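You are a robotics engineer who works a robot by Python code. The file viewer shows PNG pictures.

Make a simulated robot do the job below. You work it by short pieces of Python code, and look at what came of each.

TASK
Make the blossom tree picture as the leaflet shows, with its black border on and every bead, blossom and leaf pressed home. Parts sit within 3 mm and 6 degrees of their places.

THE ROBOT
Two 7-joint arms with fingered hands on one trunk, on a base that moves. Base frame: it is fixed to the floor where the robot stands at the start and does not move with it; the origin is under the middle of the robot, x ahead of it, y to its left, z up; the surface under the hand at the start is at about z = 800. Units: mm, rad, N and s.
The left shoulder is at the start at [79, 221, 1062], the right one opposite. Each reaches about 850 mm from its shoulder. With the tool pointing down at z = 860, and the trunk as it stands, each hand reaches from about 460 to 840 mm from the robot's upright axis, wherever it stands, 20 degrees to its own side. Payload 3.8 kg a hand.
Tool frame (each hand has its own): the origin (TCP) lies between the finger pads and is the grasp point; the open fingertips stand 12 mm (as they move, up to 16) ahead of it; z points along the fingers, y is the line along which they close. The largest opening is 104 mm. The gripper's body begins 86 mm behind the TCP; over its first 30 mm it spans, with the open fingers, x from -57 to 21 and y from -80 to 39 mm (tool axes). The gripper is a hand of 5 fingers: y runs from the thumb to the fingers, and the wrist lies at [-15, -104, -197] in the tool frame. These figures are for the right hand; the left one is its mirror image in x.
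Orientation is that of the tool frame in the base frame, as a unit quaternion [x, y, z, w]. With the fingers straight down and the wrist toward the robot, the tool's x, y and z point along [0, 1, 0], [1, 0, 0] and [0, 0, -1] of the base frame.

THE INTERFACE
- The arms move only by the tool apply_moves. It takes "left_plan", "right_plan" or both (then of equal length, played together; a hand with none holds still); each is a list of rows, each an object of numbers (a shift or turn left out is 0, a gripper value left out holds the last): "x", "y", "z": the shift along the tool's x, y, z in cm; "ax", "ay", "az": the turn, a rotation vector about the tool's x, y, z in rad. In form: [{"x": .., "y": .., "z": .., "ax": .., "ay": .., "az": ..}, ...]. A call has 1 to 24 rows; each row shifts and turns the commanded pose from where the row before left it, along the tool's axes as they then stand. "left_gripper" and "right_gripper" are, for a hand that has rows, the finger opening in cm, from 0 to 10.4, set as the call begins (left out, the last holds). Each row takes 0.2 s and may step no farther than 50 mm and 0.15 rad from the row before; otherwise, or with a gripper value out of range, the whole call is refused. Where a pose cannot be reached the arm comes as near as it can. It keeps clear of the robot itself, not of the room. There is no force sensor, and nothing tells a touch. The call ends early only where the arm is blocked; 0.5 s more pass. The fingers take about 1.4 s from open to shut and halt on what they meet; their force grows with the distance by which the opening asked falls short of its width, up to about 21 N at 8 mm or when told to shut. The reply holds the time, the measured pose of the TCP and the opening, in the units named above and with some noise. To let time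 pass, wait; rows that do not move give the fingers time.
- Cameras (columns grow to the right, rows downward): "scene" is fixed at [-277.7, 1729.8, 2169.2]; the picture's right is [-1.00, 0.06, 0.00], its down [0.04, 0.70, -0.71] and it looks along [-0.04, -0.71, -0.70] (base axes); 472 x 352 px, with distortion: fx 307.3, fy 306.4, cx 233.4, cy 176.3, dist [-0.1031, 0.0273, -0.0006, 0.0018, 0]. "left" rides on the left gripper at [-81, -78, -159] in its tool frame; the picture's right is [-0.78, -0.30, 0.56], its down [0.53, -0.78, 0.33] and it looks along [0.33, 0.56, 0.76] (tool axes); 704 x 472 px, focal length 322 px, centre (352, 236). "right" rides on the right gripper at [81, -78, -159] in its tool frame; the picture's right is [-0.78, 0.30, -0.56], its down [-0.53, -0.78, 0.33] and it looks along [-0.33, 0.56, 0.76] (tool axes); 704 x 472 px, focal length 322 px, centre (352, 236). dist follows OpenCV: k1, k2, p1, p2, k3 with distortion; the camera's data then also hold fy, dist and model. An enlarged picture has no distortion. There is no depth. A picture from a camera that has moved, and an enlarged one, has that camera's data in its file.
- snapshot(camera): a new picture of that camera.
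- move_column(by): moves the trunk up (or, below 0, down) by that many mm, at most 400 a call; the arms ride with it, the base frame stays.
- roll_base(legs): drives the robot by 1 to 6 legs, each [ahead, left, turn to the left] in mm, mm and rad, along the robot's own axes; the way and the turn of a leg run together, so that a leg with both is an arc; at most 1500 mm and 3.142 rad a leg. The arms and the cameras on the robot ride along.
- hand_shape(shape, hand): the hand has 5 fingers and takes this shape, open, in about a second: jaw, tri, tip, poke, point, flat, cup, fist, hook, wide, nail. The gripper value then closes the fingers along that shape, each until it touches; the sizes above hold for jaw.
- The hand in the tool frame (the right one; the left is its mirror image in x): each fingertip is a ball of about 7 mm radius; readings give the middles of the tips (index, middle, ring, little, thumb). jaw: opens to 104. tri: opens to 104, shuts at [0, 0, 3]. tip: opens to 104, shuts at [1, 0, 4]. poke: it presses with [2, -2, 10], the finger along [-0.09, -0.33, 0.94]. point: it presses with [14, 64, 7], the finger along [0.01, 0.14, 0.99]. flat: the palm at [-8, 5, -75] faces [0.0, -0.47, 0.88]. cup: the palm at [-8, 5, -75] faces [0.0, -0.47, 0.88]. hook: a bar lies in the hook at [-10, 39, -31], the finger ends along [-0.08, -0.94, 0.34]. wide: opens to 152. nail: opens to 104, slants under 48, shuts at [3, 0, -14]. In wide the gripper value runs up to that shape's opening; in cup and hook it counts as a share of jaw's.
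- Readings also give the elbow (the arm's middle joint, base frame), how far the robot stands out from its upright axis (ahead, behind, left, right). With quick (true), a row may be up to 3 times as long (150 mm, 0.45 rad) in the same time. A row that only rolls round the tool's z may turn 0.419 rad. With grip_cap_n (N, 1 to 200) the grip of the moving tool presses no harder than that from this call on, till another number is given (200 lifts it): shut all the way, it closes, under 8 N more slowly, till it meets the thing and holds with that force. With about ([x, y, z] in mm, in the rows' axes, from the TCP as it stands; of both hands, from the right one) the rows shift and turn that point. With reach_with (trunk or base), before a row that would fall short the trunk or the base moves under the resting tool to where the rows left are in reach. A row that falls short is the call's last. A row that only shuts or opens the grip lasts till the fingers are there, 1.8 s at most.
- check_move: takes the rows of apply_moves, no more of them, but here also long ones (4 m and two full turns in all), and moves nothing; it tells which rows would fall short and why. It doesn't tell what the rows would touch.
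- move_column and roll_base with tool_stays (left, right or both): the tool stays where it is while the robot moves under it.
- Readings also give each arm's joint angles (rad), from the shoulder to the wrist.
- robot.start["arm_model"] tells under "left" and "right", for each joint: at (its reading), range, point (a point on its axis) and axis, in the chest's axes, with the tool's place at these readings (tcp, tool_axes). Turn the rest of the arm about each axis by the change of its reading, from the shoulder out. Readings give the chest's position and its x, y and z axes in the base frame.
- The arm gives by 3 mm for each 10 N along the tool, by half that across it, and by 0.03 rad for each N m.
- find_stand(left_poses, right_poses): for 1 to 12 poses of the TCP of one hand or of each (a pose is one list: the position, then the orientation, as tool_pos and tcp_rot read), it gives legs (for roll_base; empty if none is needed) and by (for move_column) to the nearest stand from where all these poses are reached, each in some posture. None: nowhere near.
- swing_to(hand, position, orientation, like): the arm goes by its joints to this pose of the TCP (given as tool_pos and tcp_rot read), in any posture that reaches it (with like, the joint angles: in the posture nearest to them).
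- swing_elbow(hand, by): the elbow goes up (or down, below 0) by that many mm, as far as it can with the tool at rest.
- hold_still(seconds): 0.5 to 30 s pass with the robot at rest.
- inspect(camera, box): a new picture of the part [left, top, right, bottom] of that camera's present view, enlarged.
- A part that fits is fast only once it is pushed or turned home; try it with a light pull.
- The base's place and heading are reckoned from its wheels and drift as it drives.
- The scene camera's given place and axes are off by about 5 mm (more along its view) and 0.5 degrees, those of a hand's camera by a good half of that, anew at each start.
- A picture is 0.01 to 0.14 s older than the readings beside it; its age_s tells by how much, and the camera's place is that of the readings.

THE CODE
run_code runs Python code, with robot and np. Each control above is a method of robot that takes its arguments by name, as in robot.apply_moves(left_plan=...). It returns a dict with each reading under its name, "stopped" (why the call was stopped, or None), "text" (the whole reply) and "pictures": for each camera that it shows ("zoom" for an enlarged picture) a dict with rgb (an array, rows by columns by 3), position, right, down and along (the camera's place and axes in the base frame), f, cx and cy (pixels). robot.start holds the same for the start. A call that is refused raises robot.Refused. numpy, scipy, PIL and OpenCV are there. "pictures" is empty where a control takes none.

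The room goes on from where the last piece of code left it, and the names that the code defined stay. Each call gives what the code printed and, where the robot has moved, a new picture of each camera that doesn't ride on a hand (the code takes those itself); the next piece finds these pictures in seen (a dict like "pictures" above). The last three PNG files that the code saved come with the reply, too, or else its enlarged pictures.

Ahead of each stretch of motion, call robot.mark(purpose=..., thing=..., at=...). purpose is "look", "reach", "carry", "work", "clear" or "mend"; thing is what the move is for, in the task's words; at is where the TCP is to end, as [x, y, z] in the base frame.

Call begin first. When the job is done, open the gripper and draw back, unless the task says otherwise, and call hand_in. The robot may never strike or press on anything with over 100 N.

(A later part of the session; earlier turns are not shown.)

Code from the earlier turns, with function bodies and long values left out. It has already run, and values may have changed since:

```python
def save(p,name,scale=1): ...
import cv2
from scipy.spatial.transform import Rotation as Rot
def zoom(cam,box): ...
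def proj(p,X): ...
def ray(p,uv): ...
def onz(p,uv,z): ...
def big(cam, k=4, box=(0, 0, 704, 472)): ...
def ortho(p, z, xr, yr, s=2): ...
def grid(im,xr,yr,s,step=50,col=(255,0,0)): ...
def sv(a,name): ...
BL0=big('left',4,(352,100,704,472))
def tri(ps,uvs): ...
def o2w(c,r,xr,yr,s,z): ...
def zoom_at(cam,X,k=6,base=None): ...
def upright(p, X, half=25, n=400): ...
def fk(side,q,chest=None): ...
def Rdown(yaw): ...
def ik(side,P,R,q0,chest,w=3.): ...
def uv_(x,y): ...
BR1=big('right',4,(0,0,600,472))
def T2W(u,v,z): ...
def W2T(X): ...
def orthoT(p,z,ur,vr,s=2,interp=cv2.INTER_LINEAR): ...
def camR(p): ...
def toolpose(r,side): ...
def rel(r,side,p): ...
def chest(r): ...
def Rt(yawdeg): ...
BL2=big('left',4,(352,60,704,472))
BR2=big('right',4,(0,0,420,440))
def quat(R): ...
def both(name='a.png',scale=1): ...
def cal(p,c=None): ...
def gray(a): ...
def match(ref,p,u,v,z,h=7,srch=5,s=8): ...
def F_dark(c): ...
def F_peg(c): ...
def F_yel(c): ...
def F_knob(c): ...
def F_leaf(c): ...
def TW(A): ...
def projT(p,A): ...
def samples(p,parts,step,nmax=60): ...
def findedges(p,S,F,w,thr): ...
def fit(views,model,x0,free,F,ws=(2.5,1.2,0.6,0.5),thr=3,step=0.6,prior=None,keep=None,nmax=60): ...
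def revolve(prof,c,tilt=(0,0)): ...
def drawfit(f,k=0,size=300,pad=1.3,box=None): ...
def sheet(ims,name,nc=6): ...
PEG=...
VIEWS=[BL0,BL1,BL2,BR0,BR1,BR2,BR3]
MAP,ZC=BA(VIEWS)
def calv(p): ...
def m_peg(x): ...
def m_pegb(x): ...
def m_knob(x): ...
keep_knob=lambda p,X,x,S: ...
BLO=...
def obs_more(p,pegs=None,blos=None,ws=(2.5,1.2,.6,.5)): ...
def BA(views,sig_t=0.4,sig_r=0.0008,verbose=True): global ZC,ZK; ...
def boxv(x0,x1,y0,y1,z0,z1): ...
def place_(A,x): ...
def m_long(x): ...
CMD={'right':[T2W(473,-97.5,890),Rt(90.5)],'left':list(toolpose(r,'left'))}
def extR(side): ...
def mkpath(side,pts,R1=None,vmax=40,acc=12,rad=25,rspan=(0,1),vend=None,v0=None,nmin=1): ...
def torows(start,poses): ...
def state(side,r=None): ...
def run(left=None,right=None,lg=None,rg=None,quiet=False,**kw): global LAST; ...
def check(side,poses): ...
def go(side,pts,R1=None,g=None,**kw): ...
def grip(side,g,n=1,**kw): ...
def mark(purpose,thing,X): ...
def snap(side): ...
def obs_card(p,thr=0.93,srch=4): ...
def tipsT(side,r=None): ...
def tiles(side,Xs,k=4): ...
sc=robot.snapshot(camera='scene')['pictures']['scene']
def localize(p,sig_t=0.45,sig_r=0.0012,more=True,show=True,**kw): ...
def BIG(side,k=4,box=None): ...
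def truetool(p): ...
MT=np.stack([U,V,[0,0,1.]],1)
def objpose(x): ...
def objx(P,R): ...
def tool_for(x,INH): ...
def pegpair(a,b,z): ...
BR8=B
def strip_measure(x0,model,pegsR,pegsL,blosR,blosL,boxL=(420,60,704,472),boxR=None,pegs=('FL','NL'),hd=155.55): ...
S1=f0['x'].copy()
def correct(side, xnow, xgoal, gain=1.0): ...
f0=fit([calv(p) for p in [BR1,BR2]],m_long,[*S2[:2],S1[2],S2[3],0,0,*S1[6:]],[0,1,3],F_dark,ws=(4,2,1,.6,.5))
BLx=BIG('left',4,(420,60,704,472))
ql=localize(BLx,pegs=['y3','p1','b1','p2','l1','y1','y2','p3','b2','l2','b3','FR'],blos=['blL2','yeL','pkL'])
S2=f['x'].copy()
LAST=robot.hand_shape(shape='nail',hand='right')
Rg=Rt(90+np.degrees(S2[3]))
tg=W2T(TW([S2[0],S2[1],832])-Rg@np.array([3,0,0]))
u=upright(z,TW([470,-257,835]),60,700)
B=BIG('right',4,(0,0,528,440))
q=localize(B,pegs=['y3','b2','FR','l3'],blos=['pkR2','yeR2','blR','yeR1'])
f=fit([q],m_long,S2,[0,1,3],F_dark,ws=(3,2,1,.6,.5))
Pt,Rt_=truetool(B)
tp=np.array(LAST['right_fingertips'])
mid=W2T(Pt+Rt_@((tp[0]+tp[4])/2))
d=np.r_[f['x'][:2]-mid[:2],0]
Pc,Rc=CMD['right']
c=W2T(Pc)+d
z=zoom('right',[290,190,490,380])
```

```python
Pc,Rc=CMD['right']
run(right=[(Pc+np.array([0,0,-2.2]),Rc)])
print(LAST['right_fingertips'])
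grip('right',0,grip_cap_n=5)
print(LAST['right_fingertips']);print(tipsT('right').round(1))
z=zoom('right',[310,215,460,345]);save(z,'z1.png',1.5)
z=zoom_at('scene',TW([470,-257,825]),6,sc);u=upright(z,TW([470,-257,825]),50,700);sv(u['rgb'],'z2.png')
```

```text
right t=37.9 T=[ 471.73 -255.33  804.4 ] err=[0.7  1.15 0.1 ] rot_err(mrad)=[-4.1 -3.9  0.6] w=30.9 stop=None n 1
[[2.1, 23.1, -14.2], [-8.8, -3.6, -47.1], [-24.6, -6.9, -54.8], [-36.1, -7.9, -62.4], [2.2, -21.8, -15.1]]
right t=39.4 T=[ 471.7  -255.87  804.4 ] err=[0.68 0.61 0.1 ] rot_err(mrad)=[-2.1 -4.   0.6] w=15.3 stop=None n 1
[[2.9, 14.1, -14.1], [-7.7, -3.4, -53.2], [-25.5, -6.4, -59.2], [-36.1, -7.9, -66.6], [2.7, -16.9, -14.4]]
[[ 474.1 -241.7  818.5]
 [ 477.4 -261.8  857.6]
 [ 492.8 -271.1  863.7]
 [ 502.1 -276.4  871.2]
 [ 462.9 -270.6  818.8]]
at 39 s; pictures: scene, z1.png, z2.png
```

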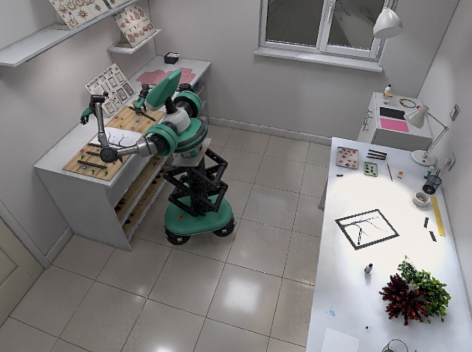

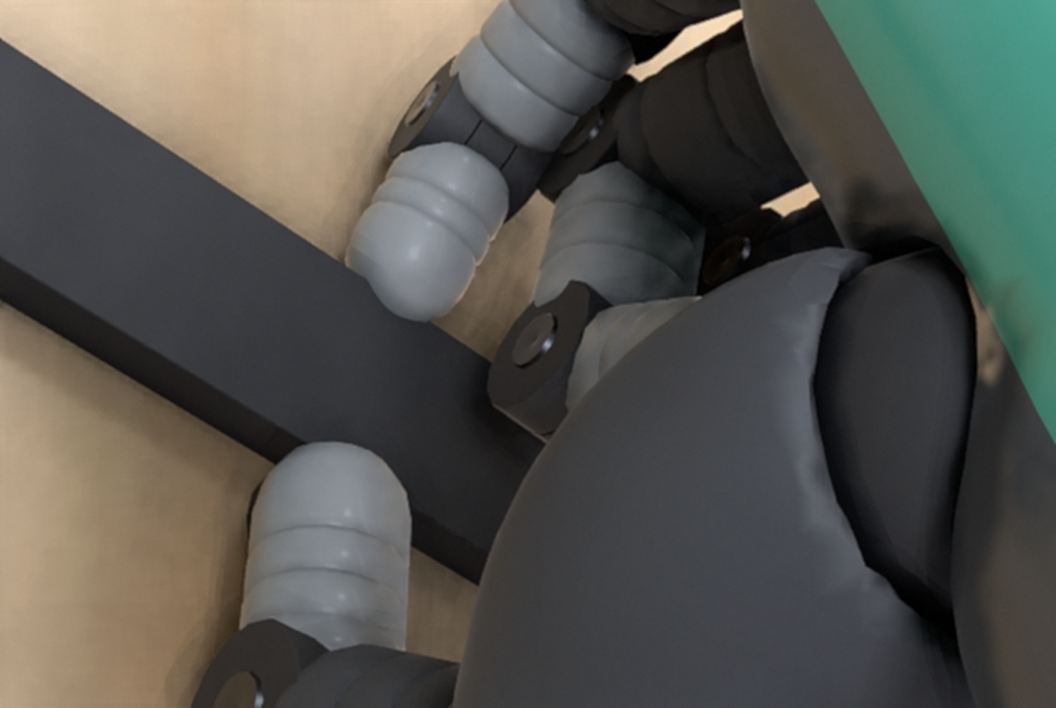

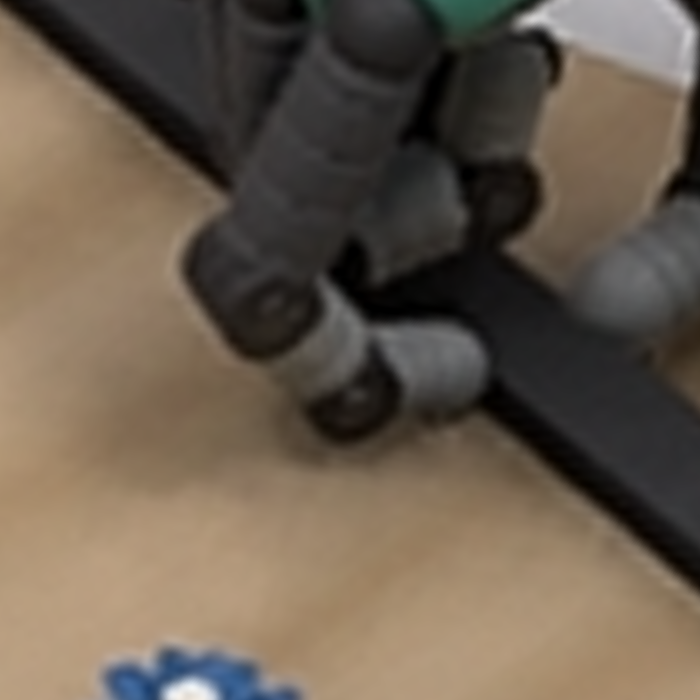

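```python
def inhand(side,model,x0,free,F,prior=None,ws=(5,3,2,1,.6,.5),box=None,**kw):
    p=BIG(side,4,box);p['dv']=np.zeros(6);q=calv(p)
    f=fit([q],model,x0,free,F,ws=ws,prior=prior,**kw);Pt,Rt_=truetool(p);Po,Ro=objpose(f['x'])
    I=(Rt_.T@(Po-Pt),Rt_.T@Ro);print('x',f['x'][:6].round(4),round(f['rms'],3),f['n'],'inhand',I[0].round(2),(Rot.from_matrix(I[1]@(Rt(90).T@MT).T).as_rotvec()*1e3).round(1))
    return f,I,p
f,I0,p=inhand('right',m_long,S2,[0,1,2,3,4,5],F_dark,prior={2:1.,4:0.02,5:0.03},box=(0,60,528,440))
Pc,Rc=CMD['right']
mark('carry','second long black border strip',[484,-5,835])
run(right=[(Pc+np.array([0,0,z_]),Rc) for z_ in (5,12,20,28,33)])
print(LAST['right_fingertips'])
x0=f['x'].copy();x0[2]+=32
f,I1,p=inhand('right',m_long,x0,[0,1,2,3,4,5],F_dark,prior={2:1.,4:0.05,5:0.03},box=(0,60,528,440),ws=(8,5,3,2,1,.6,.5))
sv(np.hstack([drawfit(f,0,700,pad=1.1),drawfit(f,0,700,box=place_(boxv(-20,20,-20,20,0,8),f['x']))]),'z1.png')
```

```text
x [ 4.701315e+02 -2.557295e+02  8.135106e+02 -3.796000e-01 -6.000000e-04
 -1.330000e-02] 0.013 [188] inhand [ 1.12 -0.82 -9.03] [12.7  4.1  3.4]
right t=40.9 T=[ 471.37 -257.67  837.4 ] err=[ 0.35 -1.19  0.1 ] rot_err(mrad)=[-4.1 -3.9  0.6] w=14.7 stop=None n 5
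[[2.2, 14.0, -12.6], [-8.1, -1.5, -56.7], [-25.6, -5.9, -63.6], [-37.4, -5.9, -68.7], [3.6, -15.4, -15.5]]
x [ 4.697206e+02 -2.578114e+02  8.471682e+02 -3.900000e-01 -8.800000e-03
 -2.310000e-02] 0.018 [193] inhand [ 1.23 -0.54 -8.59] [20.5 -4.5 13.5]
at 41 s; pictures: scene, z1.png
```

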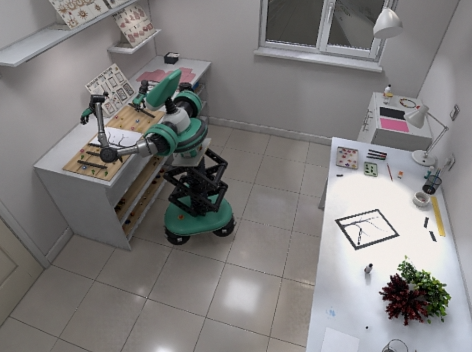

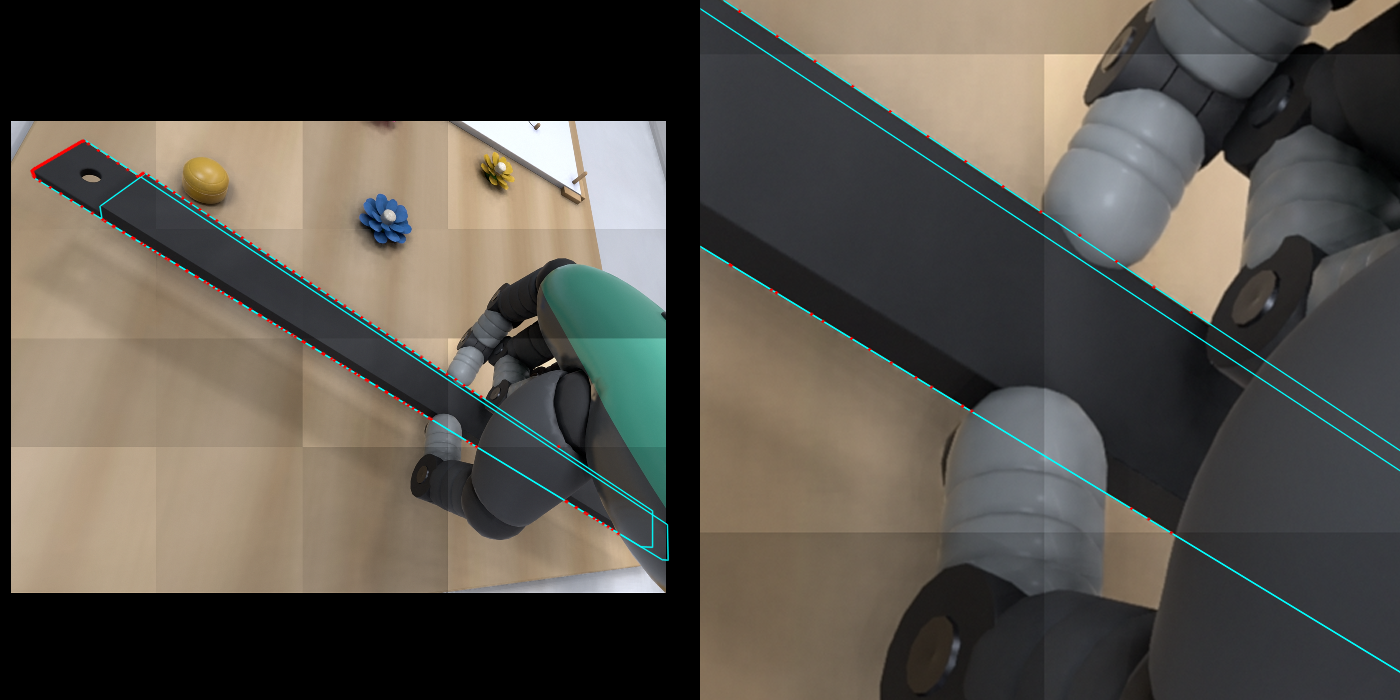

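```python
LAST=robot.hold_still(seconds=2);print(state('right'),LAST['right_fingertips'])
f,I2,p=inhand('right',m_long,f['x'],[0,1,2,3,4,5],F_dark,prior={2:1.,4:0.05,5:0.03},box=(0,60,528,440),ws=(8,5,3,2,1,.6,.5))
sv(np.hstack([drawfit(f,0,700,pad=1.1),drawfit(f,0,700,box=place_(boxv(-20,20,-20,20,0,8),f['x']))]),'z1.png')
```

```text
right t=42.9 T=[ 471.47 -257.64  837.2 ] err=[ 0.44 -1.16 -0.1 ] rot_err(mrad)=[-4.1 -3.9  0.6] w=14.7 stop=None [[2.2, 14.0, -12.6], [-8.1, -1.5, -56.7], [-25.6, -5.9, -63.6], [-37.4, -5.9, -68.7], [3.6, -15.4, -15.5]]
x [ 4.700940e+02 -2.577898e+02  8.467000e+02 -3.881000e-01 -4.000000e-03
 -2.750000e-02] 0.014 [188] inhand [ 0.96 -0.45 -8.39] [24.8  0.2 11.3]
at 43 s; pictures: scene, z1.png
```

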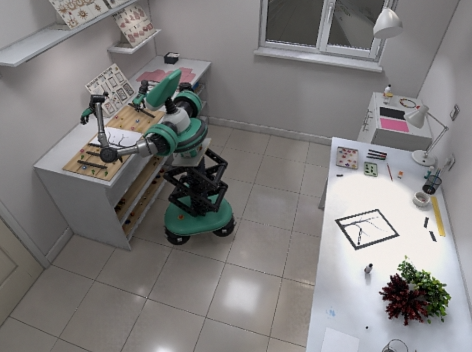

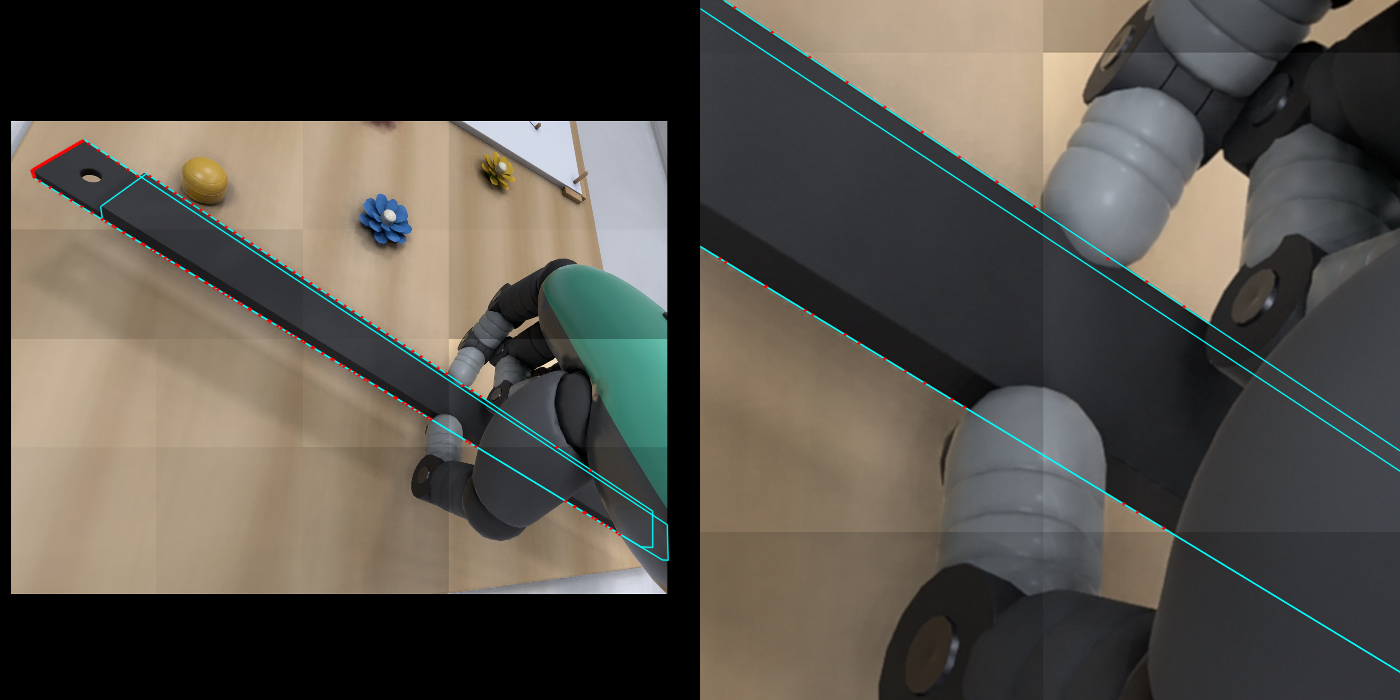

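```python
INH=I2
xt=pegpair('FR','NR',ZC+21.5);xt[5]=-0.02
P1,R1_=tool_for(xt,INH);print(W2T(P1))
mark('carry','second long black border strip',W2T(P1))
go('right',[W2T(P1)+np.array([-1,-30,6]),W2T(P1)],R1_,vmax=22,acc=4,vend=3,rad=25,rspan=(0,0.85))
print(LAST['right_fingertips'])
a,b=both()
```

```text
[485.10191456  -5.3655686  831.45062055]
right t=46.8 T=[483.96  -4.59 830.7 ] err=[-1.14  0.78 -0.75] rot_err(mrad)=[ 2.1 -4.9  0.1] w=14.6 stop=None n 17
[[2.2, 14.0, -12.6], [-8.1, -1.5, -56.7], [-25.3, -5.1, -63.9], [-37.4, -5.9, -68.7], [2.6, -16.9, -15.0]]
at 47 s; pictures: scene, a.png
```

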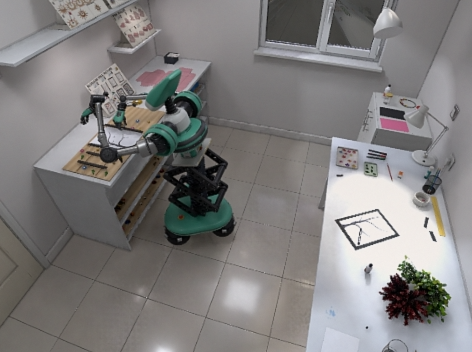

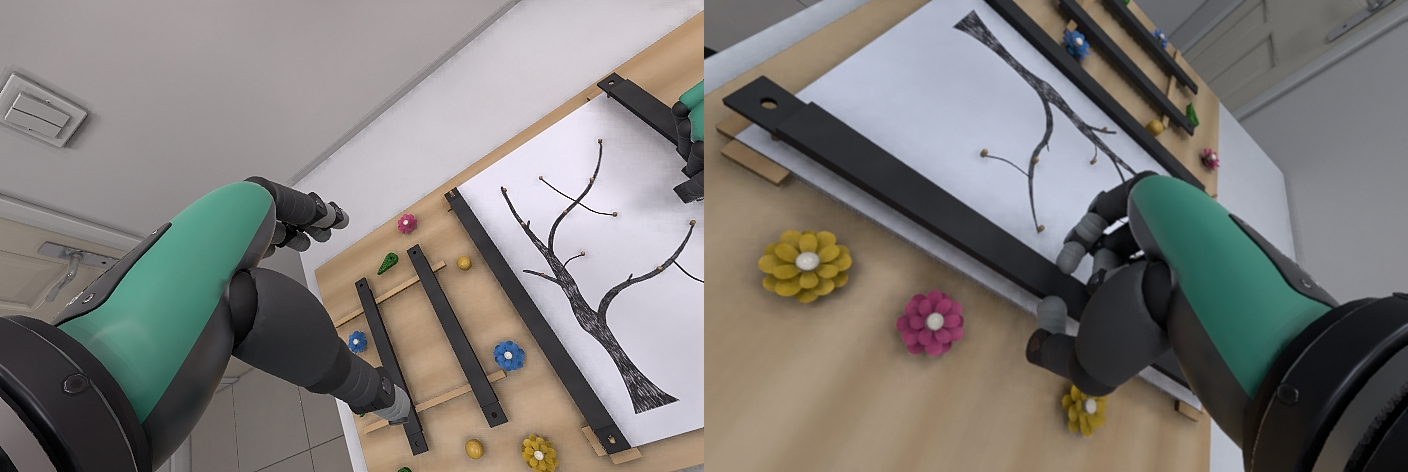

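```python
argsR=dict(pegsR=['p2','l1','y3','b3','l3'],pegsL=['y3','p1','b1','p2','l1','y1','y2','p3','b2','l2','b3'],blosR=['pkR2','yeR2','blL2'],blosL=['blL2','yeL','pkL'],pegs=('FR','NR'),hd=156,boxL=(400,50,704,472))
f,B,BLx=strip_measure([*xt,*S1[6:]],m_long,**argsR)
sheet([drawfit(f,k,450,box=place_(boxv(e*135,e*170,-15,15,-20,8),f['x'])) for k,e in ((0,-1),(0,1),(1,1))],'z1.png')
```

```text
right loc n 20 [ 0.9 -0.3  0.8] [-0.44  0.37 -0.81] rms 0.035
left loc n 28 [ 0.3  0.1 -1. ] [ 0.41 -0.33  0.58] rms 0.043
[ 4.827786e+02 -5.998400e+00  8.397807e+02 -7.000000e-03 -5.400000e-03
 -5.400000e-03] 0.03 [187, 73] 0.43
FR hole-peg [-1.3  -0.72] bottom over card 22.28
NR hole-peg [-1.43  0.46] bottom over card 20.61
at 47 s; pictures: z1.png
```

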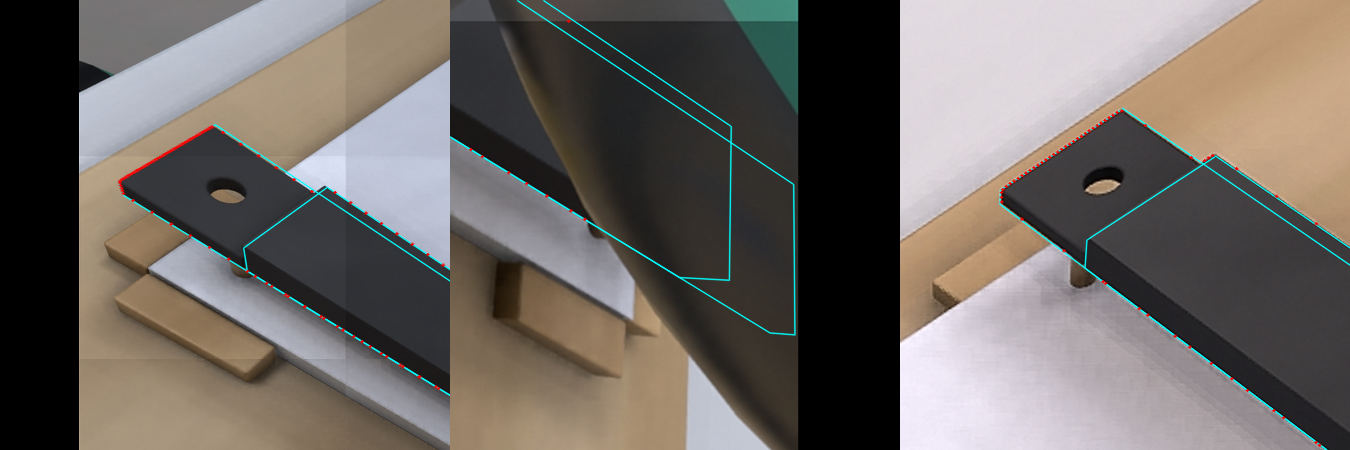

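```python
xg=pegpair('FR','NR',ZC+18);xg[4]=-0.002;xg[5]=f['x'][5]
Pn,Rn=correct('right',f['x'][:6],xg,0.85)
run(right=[(Pn,Rn)])
f,B,BLx=strip_measure([*xg,*S1[6:]],m_long,**argsR)
sheet([drawfit(f,k,450,box=place_(boxv(e*135,e*170,-15,15,-20,8),f['x'])) for k,e in ((0,-1),(0,1),(1,1))],'z1.png')
```

```text
right t=47.3 T=[486.4   -5.23 827.7 ] err=[ 0.17  0.02 -0.82] rot_err(mrad)=[ 0.4  2.1 -1.1] w=14.6 stop=None n 1
right loc n 20 [-0.7  0.3  0.3] [-0.17 -0.2  -0.17] rms 0.037
left loc n 28 [ 0.3  0.3 -1. ] [ 0.43 -0.39  0.38] rms 0.048
[ 4.844350e+02 -5.349300e+00  8.365894e+02 -5.400000e-03  6.300000e-03
 -9.400000e-03] 0.024 [187, 75] 0.42
FR hole-peg [0.36 0.19] bottom over card 17.28
NR hole-peg [0.23 0.85] bottom over card 19.23
at 47 s; pictures: scene, z1.png
```

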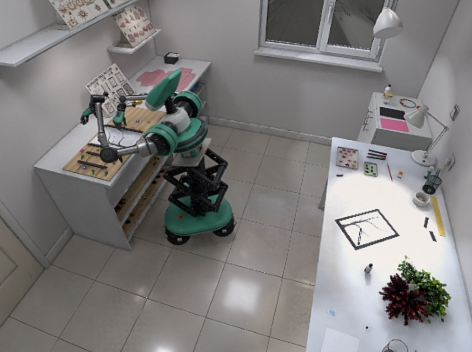

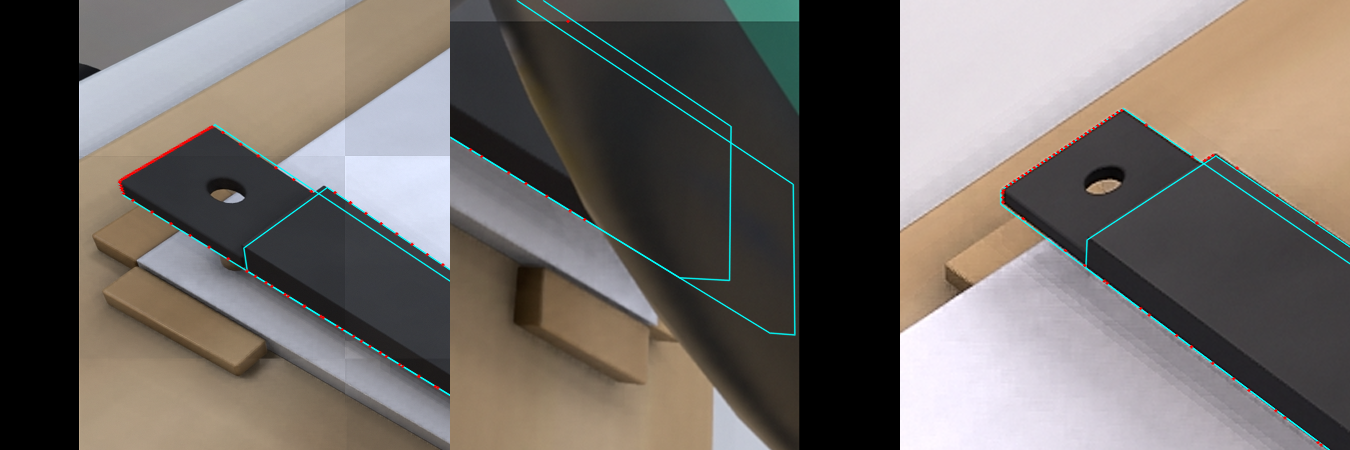

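```python
Pc,Rc=CMD['right']
d=TW([-0.2,-0.4,0])
run(right=[(Pc+d+np.array([0,0,-z_]),Rc) for z_ in (1.5,3.5,6,9)])
xg[2]=ZC+9
f,B,BLx=strip_measure([*xg,*S1[6:]],m_long,**argsR)
sheet([drawfit(f,k,450,box=place_(boxv(e*135,e*170,-15,15,-10,12),f['x'])) for k,e in ((0,-1),(0,1),(1,1))],'z1.png')
```

```text
right t=49.0 T=[484.41  -4.96 819.8 ] err=[-1.63  0.69  0.28] rot_err(mrad)=[ 0.4  2.1 -1.1] w=14.7 stop=None n 4
right loc n 19 [ 0.4  0.4 -1. ] [ 0.49 -0.01  0.2 ] rms 0.043
left loc n 28 [ 0.2  0.2 -1. ] [ 0.43 -0.35  0.6 ] rms 0.049
[ 4.845285e+02 -6.678700e+00  8.274224e+02 -1.300000e-03  2.200000e-03
 -1.100000e-02] 0.031 [186, 73] 0.43
FR hole-peg [ 0.46 -0.52] bottom over card 8.74
NR hole-peg [ 0.32 -1.1 ] bottom over card 9.43
at 49 s; pictures: scene, z1.png
```

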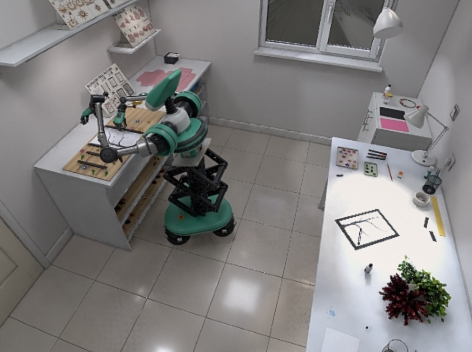

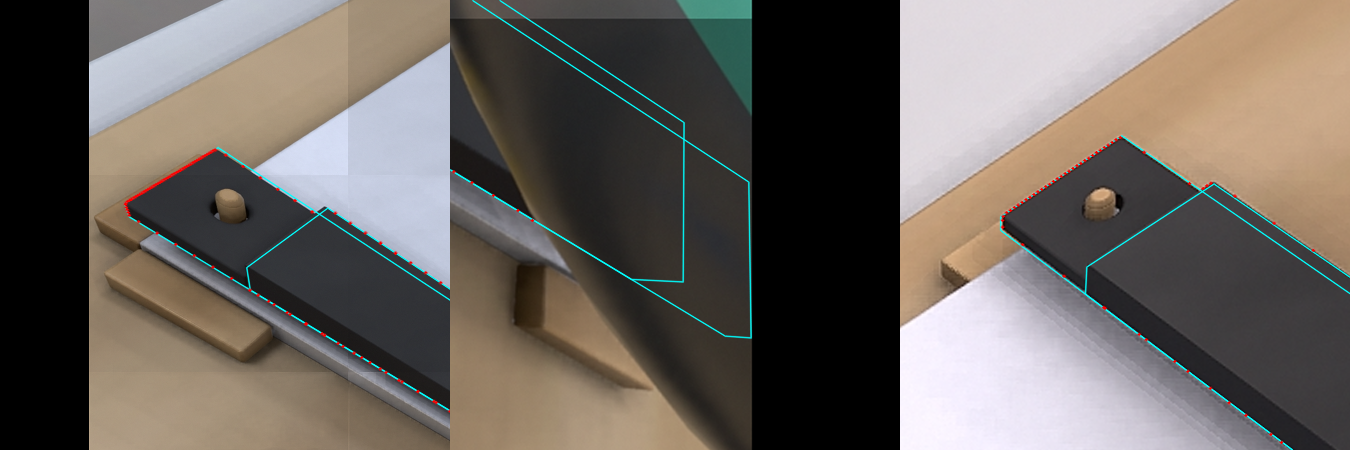

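```python
Pc,Rc=CMD['right']
d=TW([-0.1,0.3,0])
run(right=[(Pc+d+np.array([0,0,-z_]),Rc) for z_ in (3,6,8)])
mark('clear','second long black border strip',W2T(Pc)+np.array([0,0,40]))
grip('right',27,n=2,grip_cap_n=200)
print(LAST['right_fingertips'])
# hand mask (tri shape) in the right camera; left is its mirror
MASK=np.array([(704,472),(520,472),(478,420),(468,350),(440,345),(385,385),(335,375),(312,335),(322,305),(326,260),(345,215),(385,180),(440,165),(480,175),(535,215),(610,290),(704,285)],np.int32)
def campose(side,P,R):
    Re,te=extR(side);Rc_=R@Re;return dict(position=P+R@te,right=Rc_[:,0],down=Rc_[:,1],along=Rc_[:,2],f=322.4,cx=352.,cy=236.)
def vis(side,Pt,R,X):
    c=campose(side,TW(Pt),R);X=TW(X);uv=proj(c,X);D=np.linalg.norm(X-c['position'])
    if (X-c['position'])@c['along']<20: return -999,D
    x=uv[0] if side=='right' else 704-uv[0]
    m=min(x,704-x,uv[1],472-uv[1],-cv2.pointPolygonTest(MASK,(float(x),float(uv[1])),True));return m,D
C4=[[*PEG[k][:2],828] for k in('FL','FR','NL','NR')]
best=[]
for u_ in (400,450,500,550,585):
  for v_ in (-200,-150,-100):
    for z_ in (900,950,1000):
      for yw in (0,20,40,60,80,100):
        m=[vis('right',[u_,v_,z_],Rt(yw),X)[0] for X in C4];best.append((min(m),u_,v_,z_,yw,np.round(m)))
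for b_ in sorted(best,key=lambda t:-t[0])[:25]: print(b_[1:])
```

```text
right t=50.0 T=[485.11  -5.46 811.  ] err=[-0.83 -0.11 -0.52] rot_err(mrad)=[-1.9  3.8 -1.1] w=14.7 stop=None n 3
right t=51.6 T=[485.2   -5.43 811.3 ] err=[-0.73 -0.08 -0.22] rot_err(mrad)=[ 0.4  2.1 -1.1] w=27.0 stop=None n 2
[[2.0, 20.7, -12.4], [-7.5, -2.5, -49.0], [-25.5, -8.2, -56.0], [-38.0, -7.9, -62.4], [3.9, -21.5, -15.6]]
(400, -150, 1000, 40, array([ 51.,  20.,  13., 121.]))
(400, -100, 950, 40, array([ 54., -10.,  12., 143.]))
(500, -150, 1000, 60, array([ 89.,  -2., -10.,  45.]))
(400, -100, 1000, 40, array([ 78., -11.,  57., 140.]))
(450, -100, 1000, 40, array([ 76.,   0., -11.,  67.]))
(585, -100, 1000, 80, array([ 55.,   5.,  -6., -12.]))
(585, -100, 1000, 100, array([-11., -13.,  32.,  94.]))
(400, -200, 1000, 60, array([ 86., -15.,   2., 146.]))
(550, -150, 1000, 80, array([ 54., -15.,  -5.,  76.]))
(450, -200, 1000, 60, array([ 76.,   3., -18., 123.]))
(550, -100, 1000, 80, array([ 35., -20.,  16.,  42.]))
(500, -100, 1000, 60, array([ 80., -22.,  25.,  34.]))
(450, -100, 900, 100, array([-23.,  -8.,  54., 125.]))
(450, -150, 1000, 60, array([ 85., -24.,  12., 118.]))
(550, -200, 1000, 80, array([ 72.,  -3., -24.,  75.]))
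(500, -100, 900, 100, array([-16., -24.,  21.,  91.]))
(585, -150, 1000, 80, array([ 70.,  10., -26.,  29.]))
(585, -150, 1000, 100, array([  3., -26.,  22.,  75.]))
(450, -150, 1000, 40, array([ 47.,  33., -27.,  47.]))
(400, -200, 1000, 40, array([ 25.,  51., -29., 103.]))
(450, -150, 950, 100, array([-30., -29.,  69., 111.]))
(450, -150, 950, 60, array([ 78., -26., -30., 118.]))
(585, -200, 1000, 100, array([ 15., -30.,  14.,  59.]))
(450, -100, 950, 40, array([ 50.,  -3., -31.,  58.]))
(500, -200, 1000, 80, array([ 51., -32.,   2., 103.]))
at 52 s; pictures: scene
```

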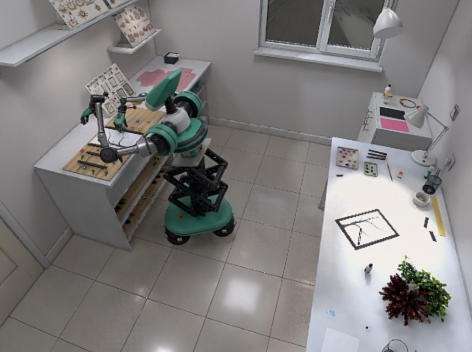

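```python
def m_short(x):
    L_,W_,H_=x[6]/2,x[7]/2,x[8]
    return [place_(boxv(-L_+20.3,L_-20.3,-W_,W_,0,H_),x),place_(boxv(-L_,L_,-W_,W_,H_/2,H_),x)]
SH=[]
for v_ in (294,392):
    f=fit([calv(p) for p in [BL0,BL2,BR8,VIEWS[12]]],m_short,[485,v_+1,ZC+1,0,0,0,234,20,7],[0,1,2,3,6,7,8],F_dark,ws=(3,2,1,.6,.5));print(f['x'].round(3),f['rms'],f['n']);SH.append(f['x'].copy())
pr=mkpath('right',[[485,-6,865],[400,-150,1000]],Rt(40),vmax=30,acc=8,v0=6,rad=30,rspan=(0.2,1))
CMD['left']=[toolpose(LAST,'left')[0],Rdown(-0.3300)]
pl=mkpath('left',[[SH[0][0],SH[0][1],850]],Rt(-90),vmax=30,acc=10,rspan=(0,0.9))
print(len(pr),len(pl),check('right',pr),check('left',pl))
print(np.linalg.norm(np.array(PEG['FL'][:2])-PEG['FR'][:2]),np.linalg.norm(np.array(PEG['NL'][:2])-PEG['NR'][:2]))
```

```text
[ 4.84372e+02  2.95575e+02  8.16485e+02 -3.00000e-03  0.00000e+00
  0.00000e+00  2.34415e+02  1.96200e+01  1.05870e+01] 0.04480132363648052 [289, 268, 155, 158]
[ 4.84041e+02  3.93412e+02  8.18955e+02 -3.00000e-03  0.00000e+00
  0.00000e+00  2.34419e+02  1.97220e+01  8.12200e+00] 0.058365011405112785 [261, 224, 131, 144]
13 15 ['every row is in reach', 'right fingertips at the last pose, as now bent (base frame): [[347.0, -262.0, 1013.0], [329.0, -281.0, 1048.0], [330.0, -298.0, 1056.0], [335.0, -310.0, 1063.0], [308.0, -277.0, 1015.0]]'] ['every row is in reach', 'left fingertips at the last pose, as now bent (base frame): [[529.0, 70.0, 847.0], [545.0, 63.0, 846.0], [561.0, 57.0, 850.0], [576.0, 55.0, 869.0], [573.0, 178.0, 848.0]]']
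214.74656302677218 214.6826087978919
at 52 s; pictures: scene
```

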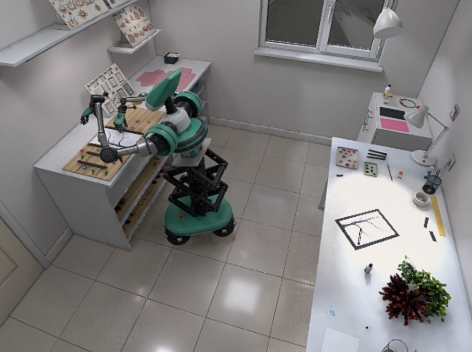

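```python
mark('reach','short black border strip',[SH[0][0],SH[0][1],850])
LAST=robot.hand_shape(shape='tri',hand='left')
run(left=pl,right=pr,lg=34)
print(LAST['left_joint angles'],W2T(LAST['left_elbow']),LAST['left_fingertips'])
a,b=both()
```

```text
left t=56.1 T=[483.19 297.73 849.1 ] err=[-1.18  2.16 -0.9 ] rot_err(mrad)=[-4.3  1.3 -0. ] w=34.5 stop=None n 15
right t=56.1 T=[ 398.57 -151.28 1000.4 ] err=[-1.43 -1.28  0.4 ] rot_err(mrad)=[ 1.4 -2.5  1.7] w=27.0 stop=None n 15
[1.241, 0.656, -0.654, 1.33, 1.58, -1.655, -1.084] [193.83002137 486.93372528 950.6       ] [[-9.0, 24.4, 3.9], [8.7, 22.8, 3.6], [25.5, -6.6, -55.2], [35.7, -8.6, -61.7], [0.7, -25.3, 2.8]]
at 56 s; pictures: scene, a.png
```

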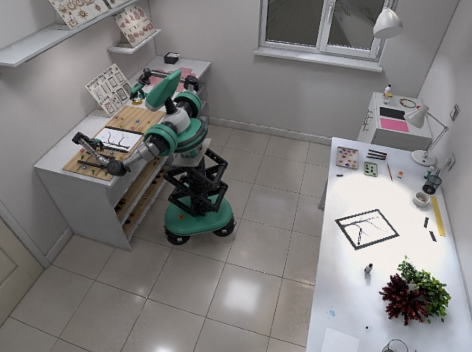

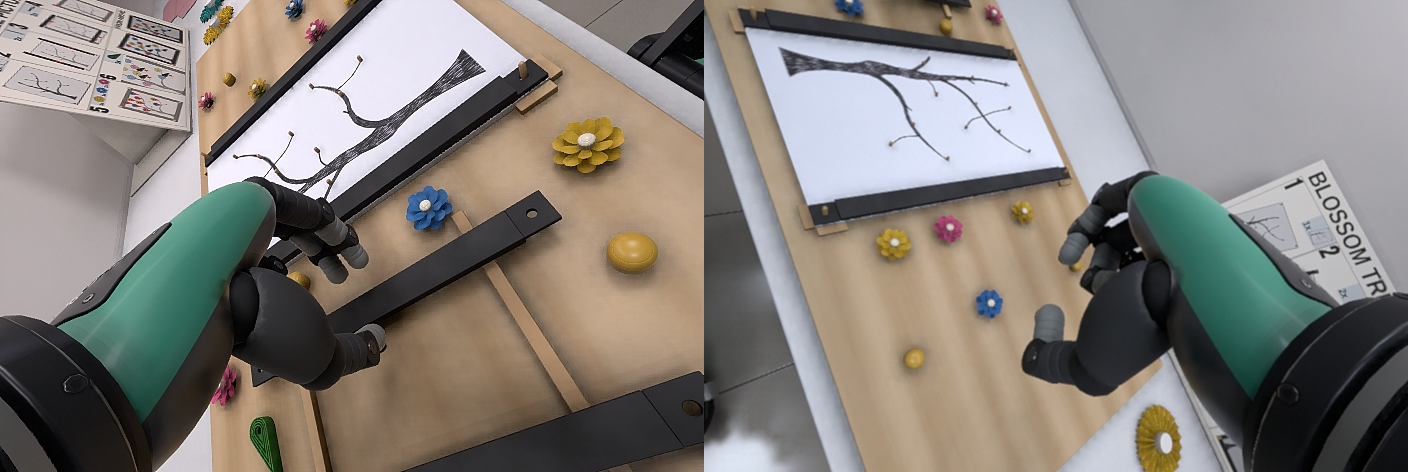

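```python
small=['y3','p1','b1','p2','l1','y1','y2','p3','b2','l2','b3','l3']
BL5=BIG('left',4,(176,0,704,472));localize(BL5,pegs=small,blos=list(BLO),sig_t=1.5,sig_r=0.003);VIEWS.append(BL5)
BR9=BIG('right',4,(0,0,400,400));localize(BR9,pegs=small,blos=list(BLO));VIEWS.append(BR9)
BA(VIEWS,sig_t=0.7,sig_r=0.0012)
ZLF=[zoom('left',[90,0,207,78]),zoom('left',[90,45,207,123])]
sv(np.vstack([cv2.resize(z['rgb'],None,fx=1.5,fy=1.5,interpolation=cv2.INTER_CUBIC) for z in ZLF]),'z1.png')
```

```text
left loc n 27 [-0.5  2.9  0.7] [-1.09 -0.47  0.15] rms 0.122
right loc n 31 [-0.5  0.1  1. ] [-0.68 -0.8  -0.89] rms 0.114
L [-2.54 -1.62  1.06  1.   -0.18  1.9 ] [0.98 0.84 1.16 1.29 0.84 1.7 ]
R [-2.02  2.11  0.69  0.55  0.84 -2.13] [0.83 0.57 1.03 1.26 0.82 1.7 ]
zc,zk [817.83 826.65] 2.22
left [-1.  -0.3 -1.3] [0.1  0.28 1.24] rms 0.061 14
left [ 1.2 -0.8  1.7] [-0.21  0.09 -0.63] rms 0.04 31
left [ 0.9 -0.6  1.9] [ 0.13 -0.36 -0.42] rms 0.04 31
right [ 0.9 -0.7 -0.9] [-0.6  -0.61  0.47] rms 0.078 27
right [-2.  -0.3  0.8] [ 0.33  0.33 -0.75] rms 0.056 29
right [-2.3 -0.9  0.7] [0.62 0.31 0.01] rms 0.06 28
right [ 1.  -0.6  0.3] [0.67 0.53 0.58] rms 0.05 29
right [ 1.2 -0.5  0. ] [-0.1   0.05 -0.73] rms 0.069 28
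right [-0.3  1.9 -1.3] [-0.91 -0.01  0.53] rms 0.06 28
right [-1.6 -0.6  0.7] [ 0.2  -0.67 -0.21] rms 0.063 27
right [ 0.4 -0.1 -0.4] [-0.05 -1.65 -0.1 ] rms 0.054 28
right [-0.8  0.4  0.5] [ 0.41  0.42 -0.08] rms 0.063 19
right [-0.7  0.7 -1.1] [-0.09  0.66  0.68] rms 0.025 15
left [-0.9  0.2 -3. ] [0.45 0.07 0.09] rms 0.037 22
right [ 3.6  2.6 -0.2] [-1.36  1.17 -0.22] rms 0.046 14
right [ 2.8 -1.1 -0. ] [1.58 0.06 0.7 ] rms 0.062 7
left [-0.4  1.5  0.3] [-0.42 -0.1  -0.01] rms 0.081 27
right [-1.3  0.1  0.8] [-0.63 -0.89 -1.12] rms 0.099 31
at 56 s; pictures: z1.png
```

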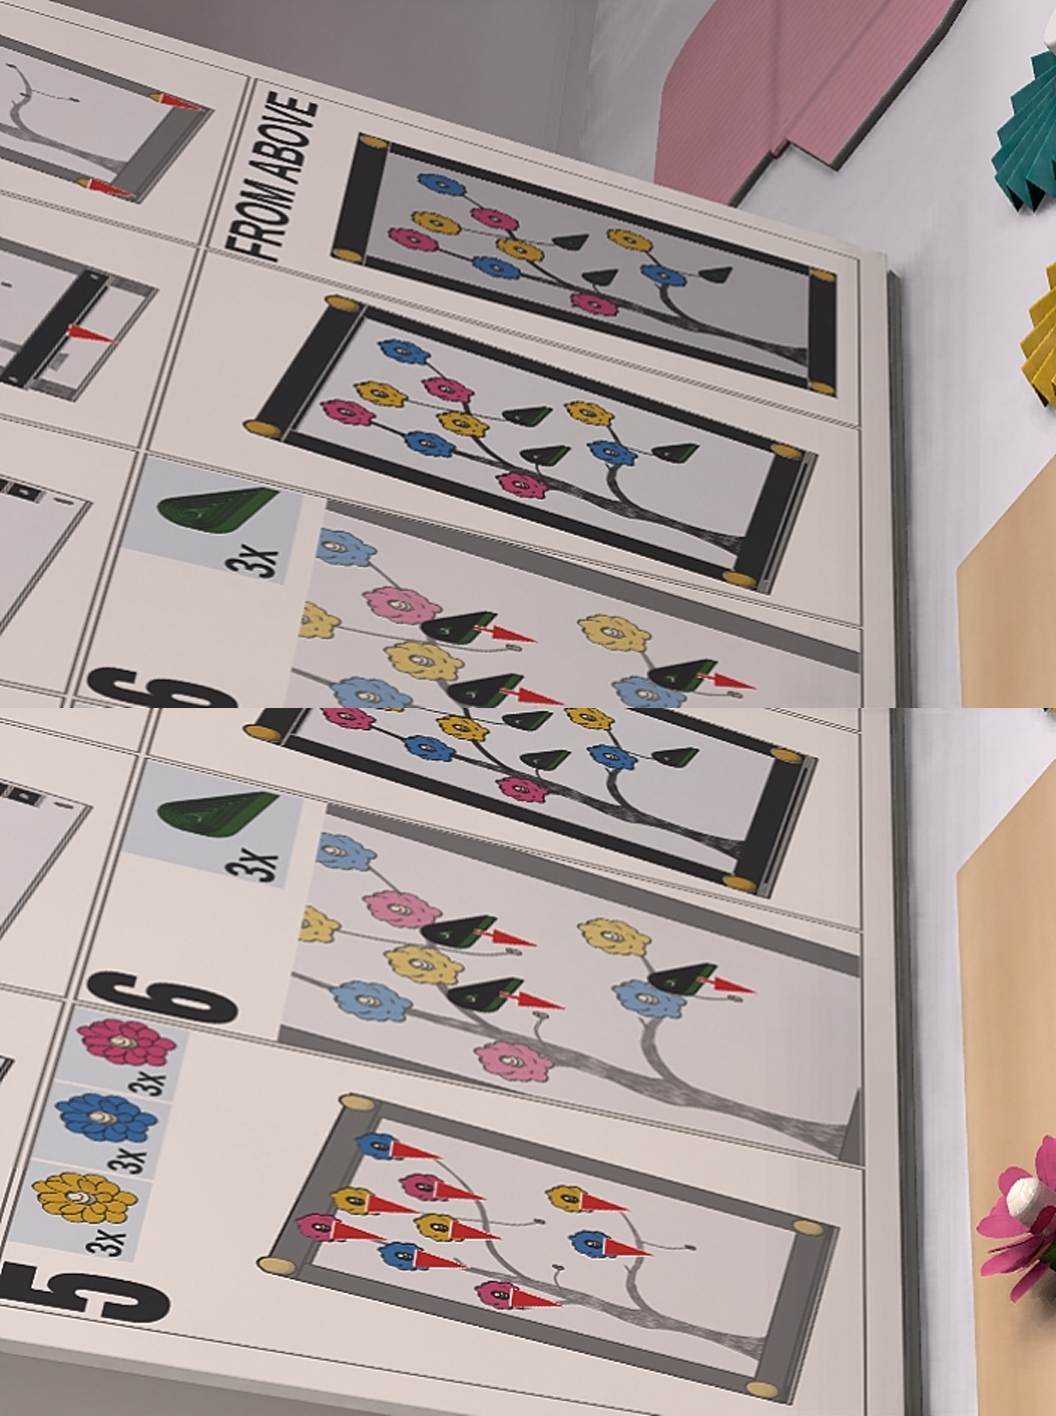

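```python
def resid(p):
    q=calv(p);o=[]
    for k in p['obs']:
        if k in MAP: o.append(k+str((W2T(onz(q,p['obs'][k],MAP[k][2]))-MAP[k])[:2].round(2).tolist()))
    print(' '.join(o))
resid(BR9);resid(BL5)
for j,(a_,b_) in enumerate([('FL','NL'),('FR','NR')]):
    f=fit([calv(BR9),calv(BL5)],m_long,[*pegpair(a_,b_,ZC),*S1[6:]],[0,1,2,3,4],F_dark,ws=(2,1,.6,.5));print(f['x'][:6].round(4),pegpair(a_,b_,ZC).round(4),f['rms'],f['n'])
f=fit([calv(p) for p in [BL0,BL2,BR8,BL5]],m_short,[484.4,295.6,ZC+1.5,0,0,0,234.4,20,7],[0,1,2,3,6,7],F_dark,ws=(3,2,1,.6,.5));print(f['x'].round(3),f['rms'],f['n']);SH[0]=f['x'].copy()
f=fit([calv(p) for p in [BL0,BL2,BR8,BL5]],m_short,[484.4,393.4,ZC+1.5,0,0,0,234.4,20,7],[0,1,2,3,6,7],F_dark,ws=(3,2,1,.6,.5));print(f['x'].round(3),f['rms'],f['n']);SH[1]=f['x'].copy()
print(W2T(truetool(BL5)[0]),ZC)
```

```text
c0[0.04, -0.01] c1[0.04, -0.02] c2[-0.05, -0.09] c3[-0.05, -0.01] c4[-0.03, -0.02] c5[-0.08, -0.08] c6[-0.11, -0.07] c7[-0.01, -0.04] c8[-0.01, 0.05] c9[-0.01, 0.01] c10[-0.03, 0.0] c11[-0.02, -0.06] c12[-0.06, -0.05] c13[-0.09, 0.07] gy3[-0.18, -0.08] gp1[0.34, 0.18] gb1[0.05, -0.09] gp2[0.1, 0.06] gl1[0.05, 0.15] gy1[-0.14, -0.24] gy2[-0.05, -0.07] gp3[-0.11, -0.12] gb2[-0.35, -0.19] gl2[0.0, -0.01] gb3[-0.1, -0.02] gl3[-0.06, 0.01] kyeR1[0.09, 0.06] kpkR2[0.2, 0.12] kyeR2[0.2, 0.12] kblR[0.25, 0.09] kpkL[0.38, 0.4]
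c2[-0.06, 0.05] c3[0.02, 0.0] c4[-0.05, 0.01] c5[-0.05, 0.03] c6[-0.08, 0.03] c7[0.02, 0.02] c8[-0.02, 0.0] c9[0.0, 0.01] c10[-0.03, 0.02] c11[-0.02, 0.05] c12[0.02, 0.03] c13[0.03, -0.05] gy3[-0.11, -0.04] gp2[-0.0, 0.01] gl1[-0.04, -0.11] gy2[0.05, -0.09] gp3[0.05, -0.08] gb2[-0.06, -0.14] gl2[-0.11, -0.15] gb3[-0.03, -0.14] gl3[-0.14, -0.14] kpkR1[0.08, 0.27] kyeR1[0.17, 0.13] kpkR2[0.09, 0.06] kblR[0.04, 0.01] kblL2[0.18, 0.13] kyeL[0.18, 0.22]
[ 4.843099e+02  2.088169e+02  8.181161e+02 -3.600000e-03 -1.000000e-03
  0.000000e+00] [ 4.847802e+02  2.088630e+02  8.178333e+02 -4.400000e-03  0.000000e+00
  0.000000e+00] 0.07396411093975636 [266, 171]
[ 4.830828e+02 -5.784800e+00  8.181612e+02 -7.200000e-03 -2.100000e-03
  0.000000e+00] [ 4.839052e+02 -6.038900e+00  8.178333e+02 -4.400000e-03  0.000000e+00
  0.000000e+00] 0.09112482828444383 [252, 175]
[ 4.84552e+02  2.95543e+02  8.19316e+02 -5.00000e-03  0.00000e+00
  0.00000e+00  2.34740e+02  2.00470e+01  7.00000e+00] 0.0544696902053581 [319, 265, 127, 200]
[ 4.84300e+02  3.93478e+02  8.19490e+02 -6.00000e-03  0.00000e+00
  0.00000e+00  2.34615e+02  2.00490e+01  7.00000e+00] 0.07369278197589643 [263, 221, 132, 100]
[481.6662096  295.94102606 850.20551815] 817.833293381727
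at 56 s; pictures: none, as the robot has not moved
```

```python
off=W2T(CMD['left'][0])-W2T(truetool(BL5)[0]);print(off)
tg=np.array([SH[0][0]+0.7*off[0],SH[0][1]-0.7+0.5*off[1],SH[0][2]+7.5])
mark('reach','short black border strip',tg)
go('left',[tg+np.array([0,0,12]),tg],Rt(-90.3),vmax=8,acc=5,vend=3,rad=5)
print(LAST['left_fingertips'])
run(left=[tuple(CMD['left'])]*4,lg=10,grip_cap_n=8)
print(LAST['left_fingertips'])
def inhand(side,model,x0,free,F,prior=None,ws=(5,3,2,1,.6,.5),box=None,**kw):
    p=BIG(side,4,box);p['dv']=np.zeros(6);q=calv(p)
    f=fit([q],model,x0,free,F,ws=ws,prior=prior,**kw);Pt,Rt_=truetool(p);Po,Ro=objpose(f['x'])
    I=(Rt_.T@(Po-Pt),Rt_.T@Ro);print('x',f['x'][:6].round(4),round(f['rms'],3),f['n'],'inhand',I[0].round(2),Rot.from_matrix(np.diag([1,-1,-1])@I[1]).as_euler('ZYX').round(4))
    return f,I,p
f,I0,p=inhand('left',m_short,SH[0],[0,1,2,3,4,5],F_dark,prior={2:1.,4:0.02,5:0.03},box=(230,150,640,420))
sv(np.hstack([drawfit(f,0,700,pad=1.1),drawfit(f,0,700,box=place_(boxv(-20,20,-20,20,0,8),f['x']))]),'z1.png')
```

```text
[ 2.70563748 -0.36583431 -0.20551815]
left t=57.9 T=[485.55 296.11 828.5 ] err=[-0.9   1.45  1.68] rot_err(mrad)=[-4.3  1.3  5.2] w=34.5 stop=None n 4
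[[-9.0, 24.4, 3.9], [8.7, 22.8, 3.6], [25.5, -6.6, -55.2], [35.7, -8.6, -61.7], [0.7, -25.3, 2.8]]
left t=59.4 T=[485.52 295.89 828.6 ] err=[-0.93  1.23  1.78] rot_err(mrad)=[-4.3  1.3  5.2] w=18.9 stop=None n 4
[[-9.3, 16.1, 2.7], [8.4, 15.4, 4.0], [24.6, -7.1, -62.6], [36.1, -8.2, -68.9], [0.0, -16.3, 1.8]]
x [4.886680e+02 2.998454e+02 8.257046e+02 2.960000e-02 4.210000e-02
 7.010000e-02] 0.037 [166] inhand [ 2.14 -4.55  2.25] [0.0303 0.042  0.0738]
at 59 s; pictures: scene, z1.png
```

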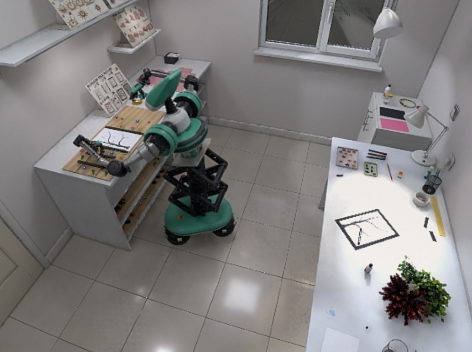

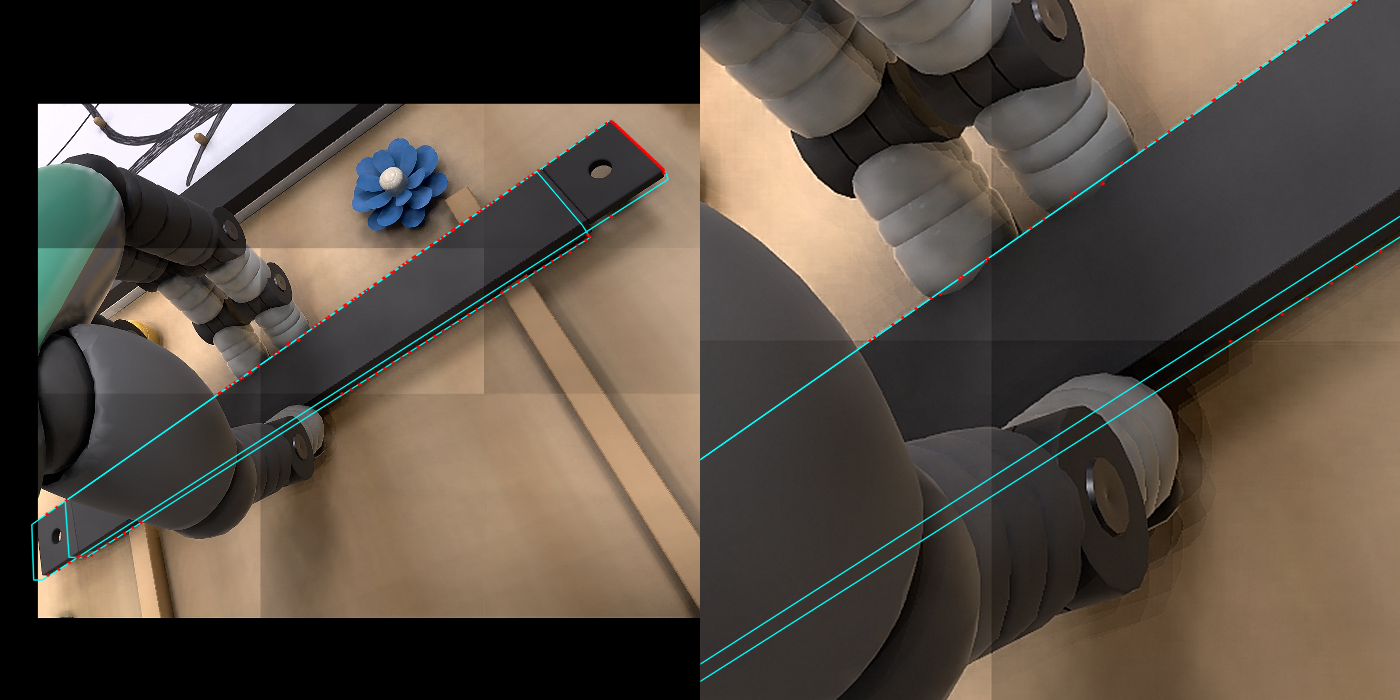

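```python
B=BIG('left',4,(176,0,704,472));q=localize(B,pegs=small,blos=['blL2','yeL'])
Pt,Rt_=truetool(B);print(W2T(Pt))
def F_dark2(c): return -np.log(c.mean(-1)+8)*60
f=fit([q],m_short,SH[0],[0,1,2,3,4,5],F_dark2,ws=(1.5,1,.6,.5),prior={2:.5,4:0.01,5:0.02});print(f['x'].round(4),f['rms'])
print(W2T(Pt+np.array(LAST['left_fingertips'])@Rt_.T).round(1))
sv(np.hstack([drawfit(f,0,700,pad=1.1),drawfit(f,0,700,box=place_(boxv(-20,20,-20,20,0,8),f['x']))]),'z1.png')
```

```text
left loc n 23 [ 0.3  0.5 -2. ] [ 1.54 -1.58 -0.52] rms 0.043
[484.0878267  294.8415874  827.99927202]
[ 4.856346e+02  2.976936e+02  8.230263e+02  3.160000e-02  4.140000e-02
 -6.700000e-03  2.347398e+02  2.004670e+01  7.000000e+00] 0.055964035494491984
[[474.8 278.7 825.4]
 [492.5 279.4 824.1]
 [508.8 302.2 890.5]
 [520.3 303.4 896.8]
 [484.1 311.1 826.1]]
at 59 s; pictures: z1.png
```

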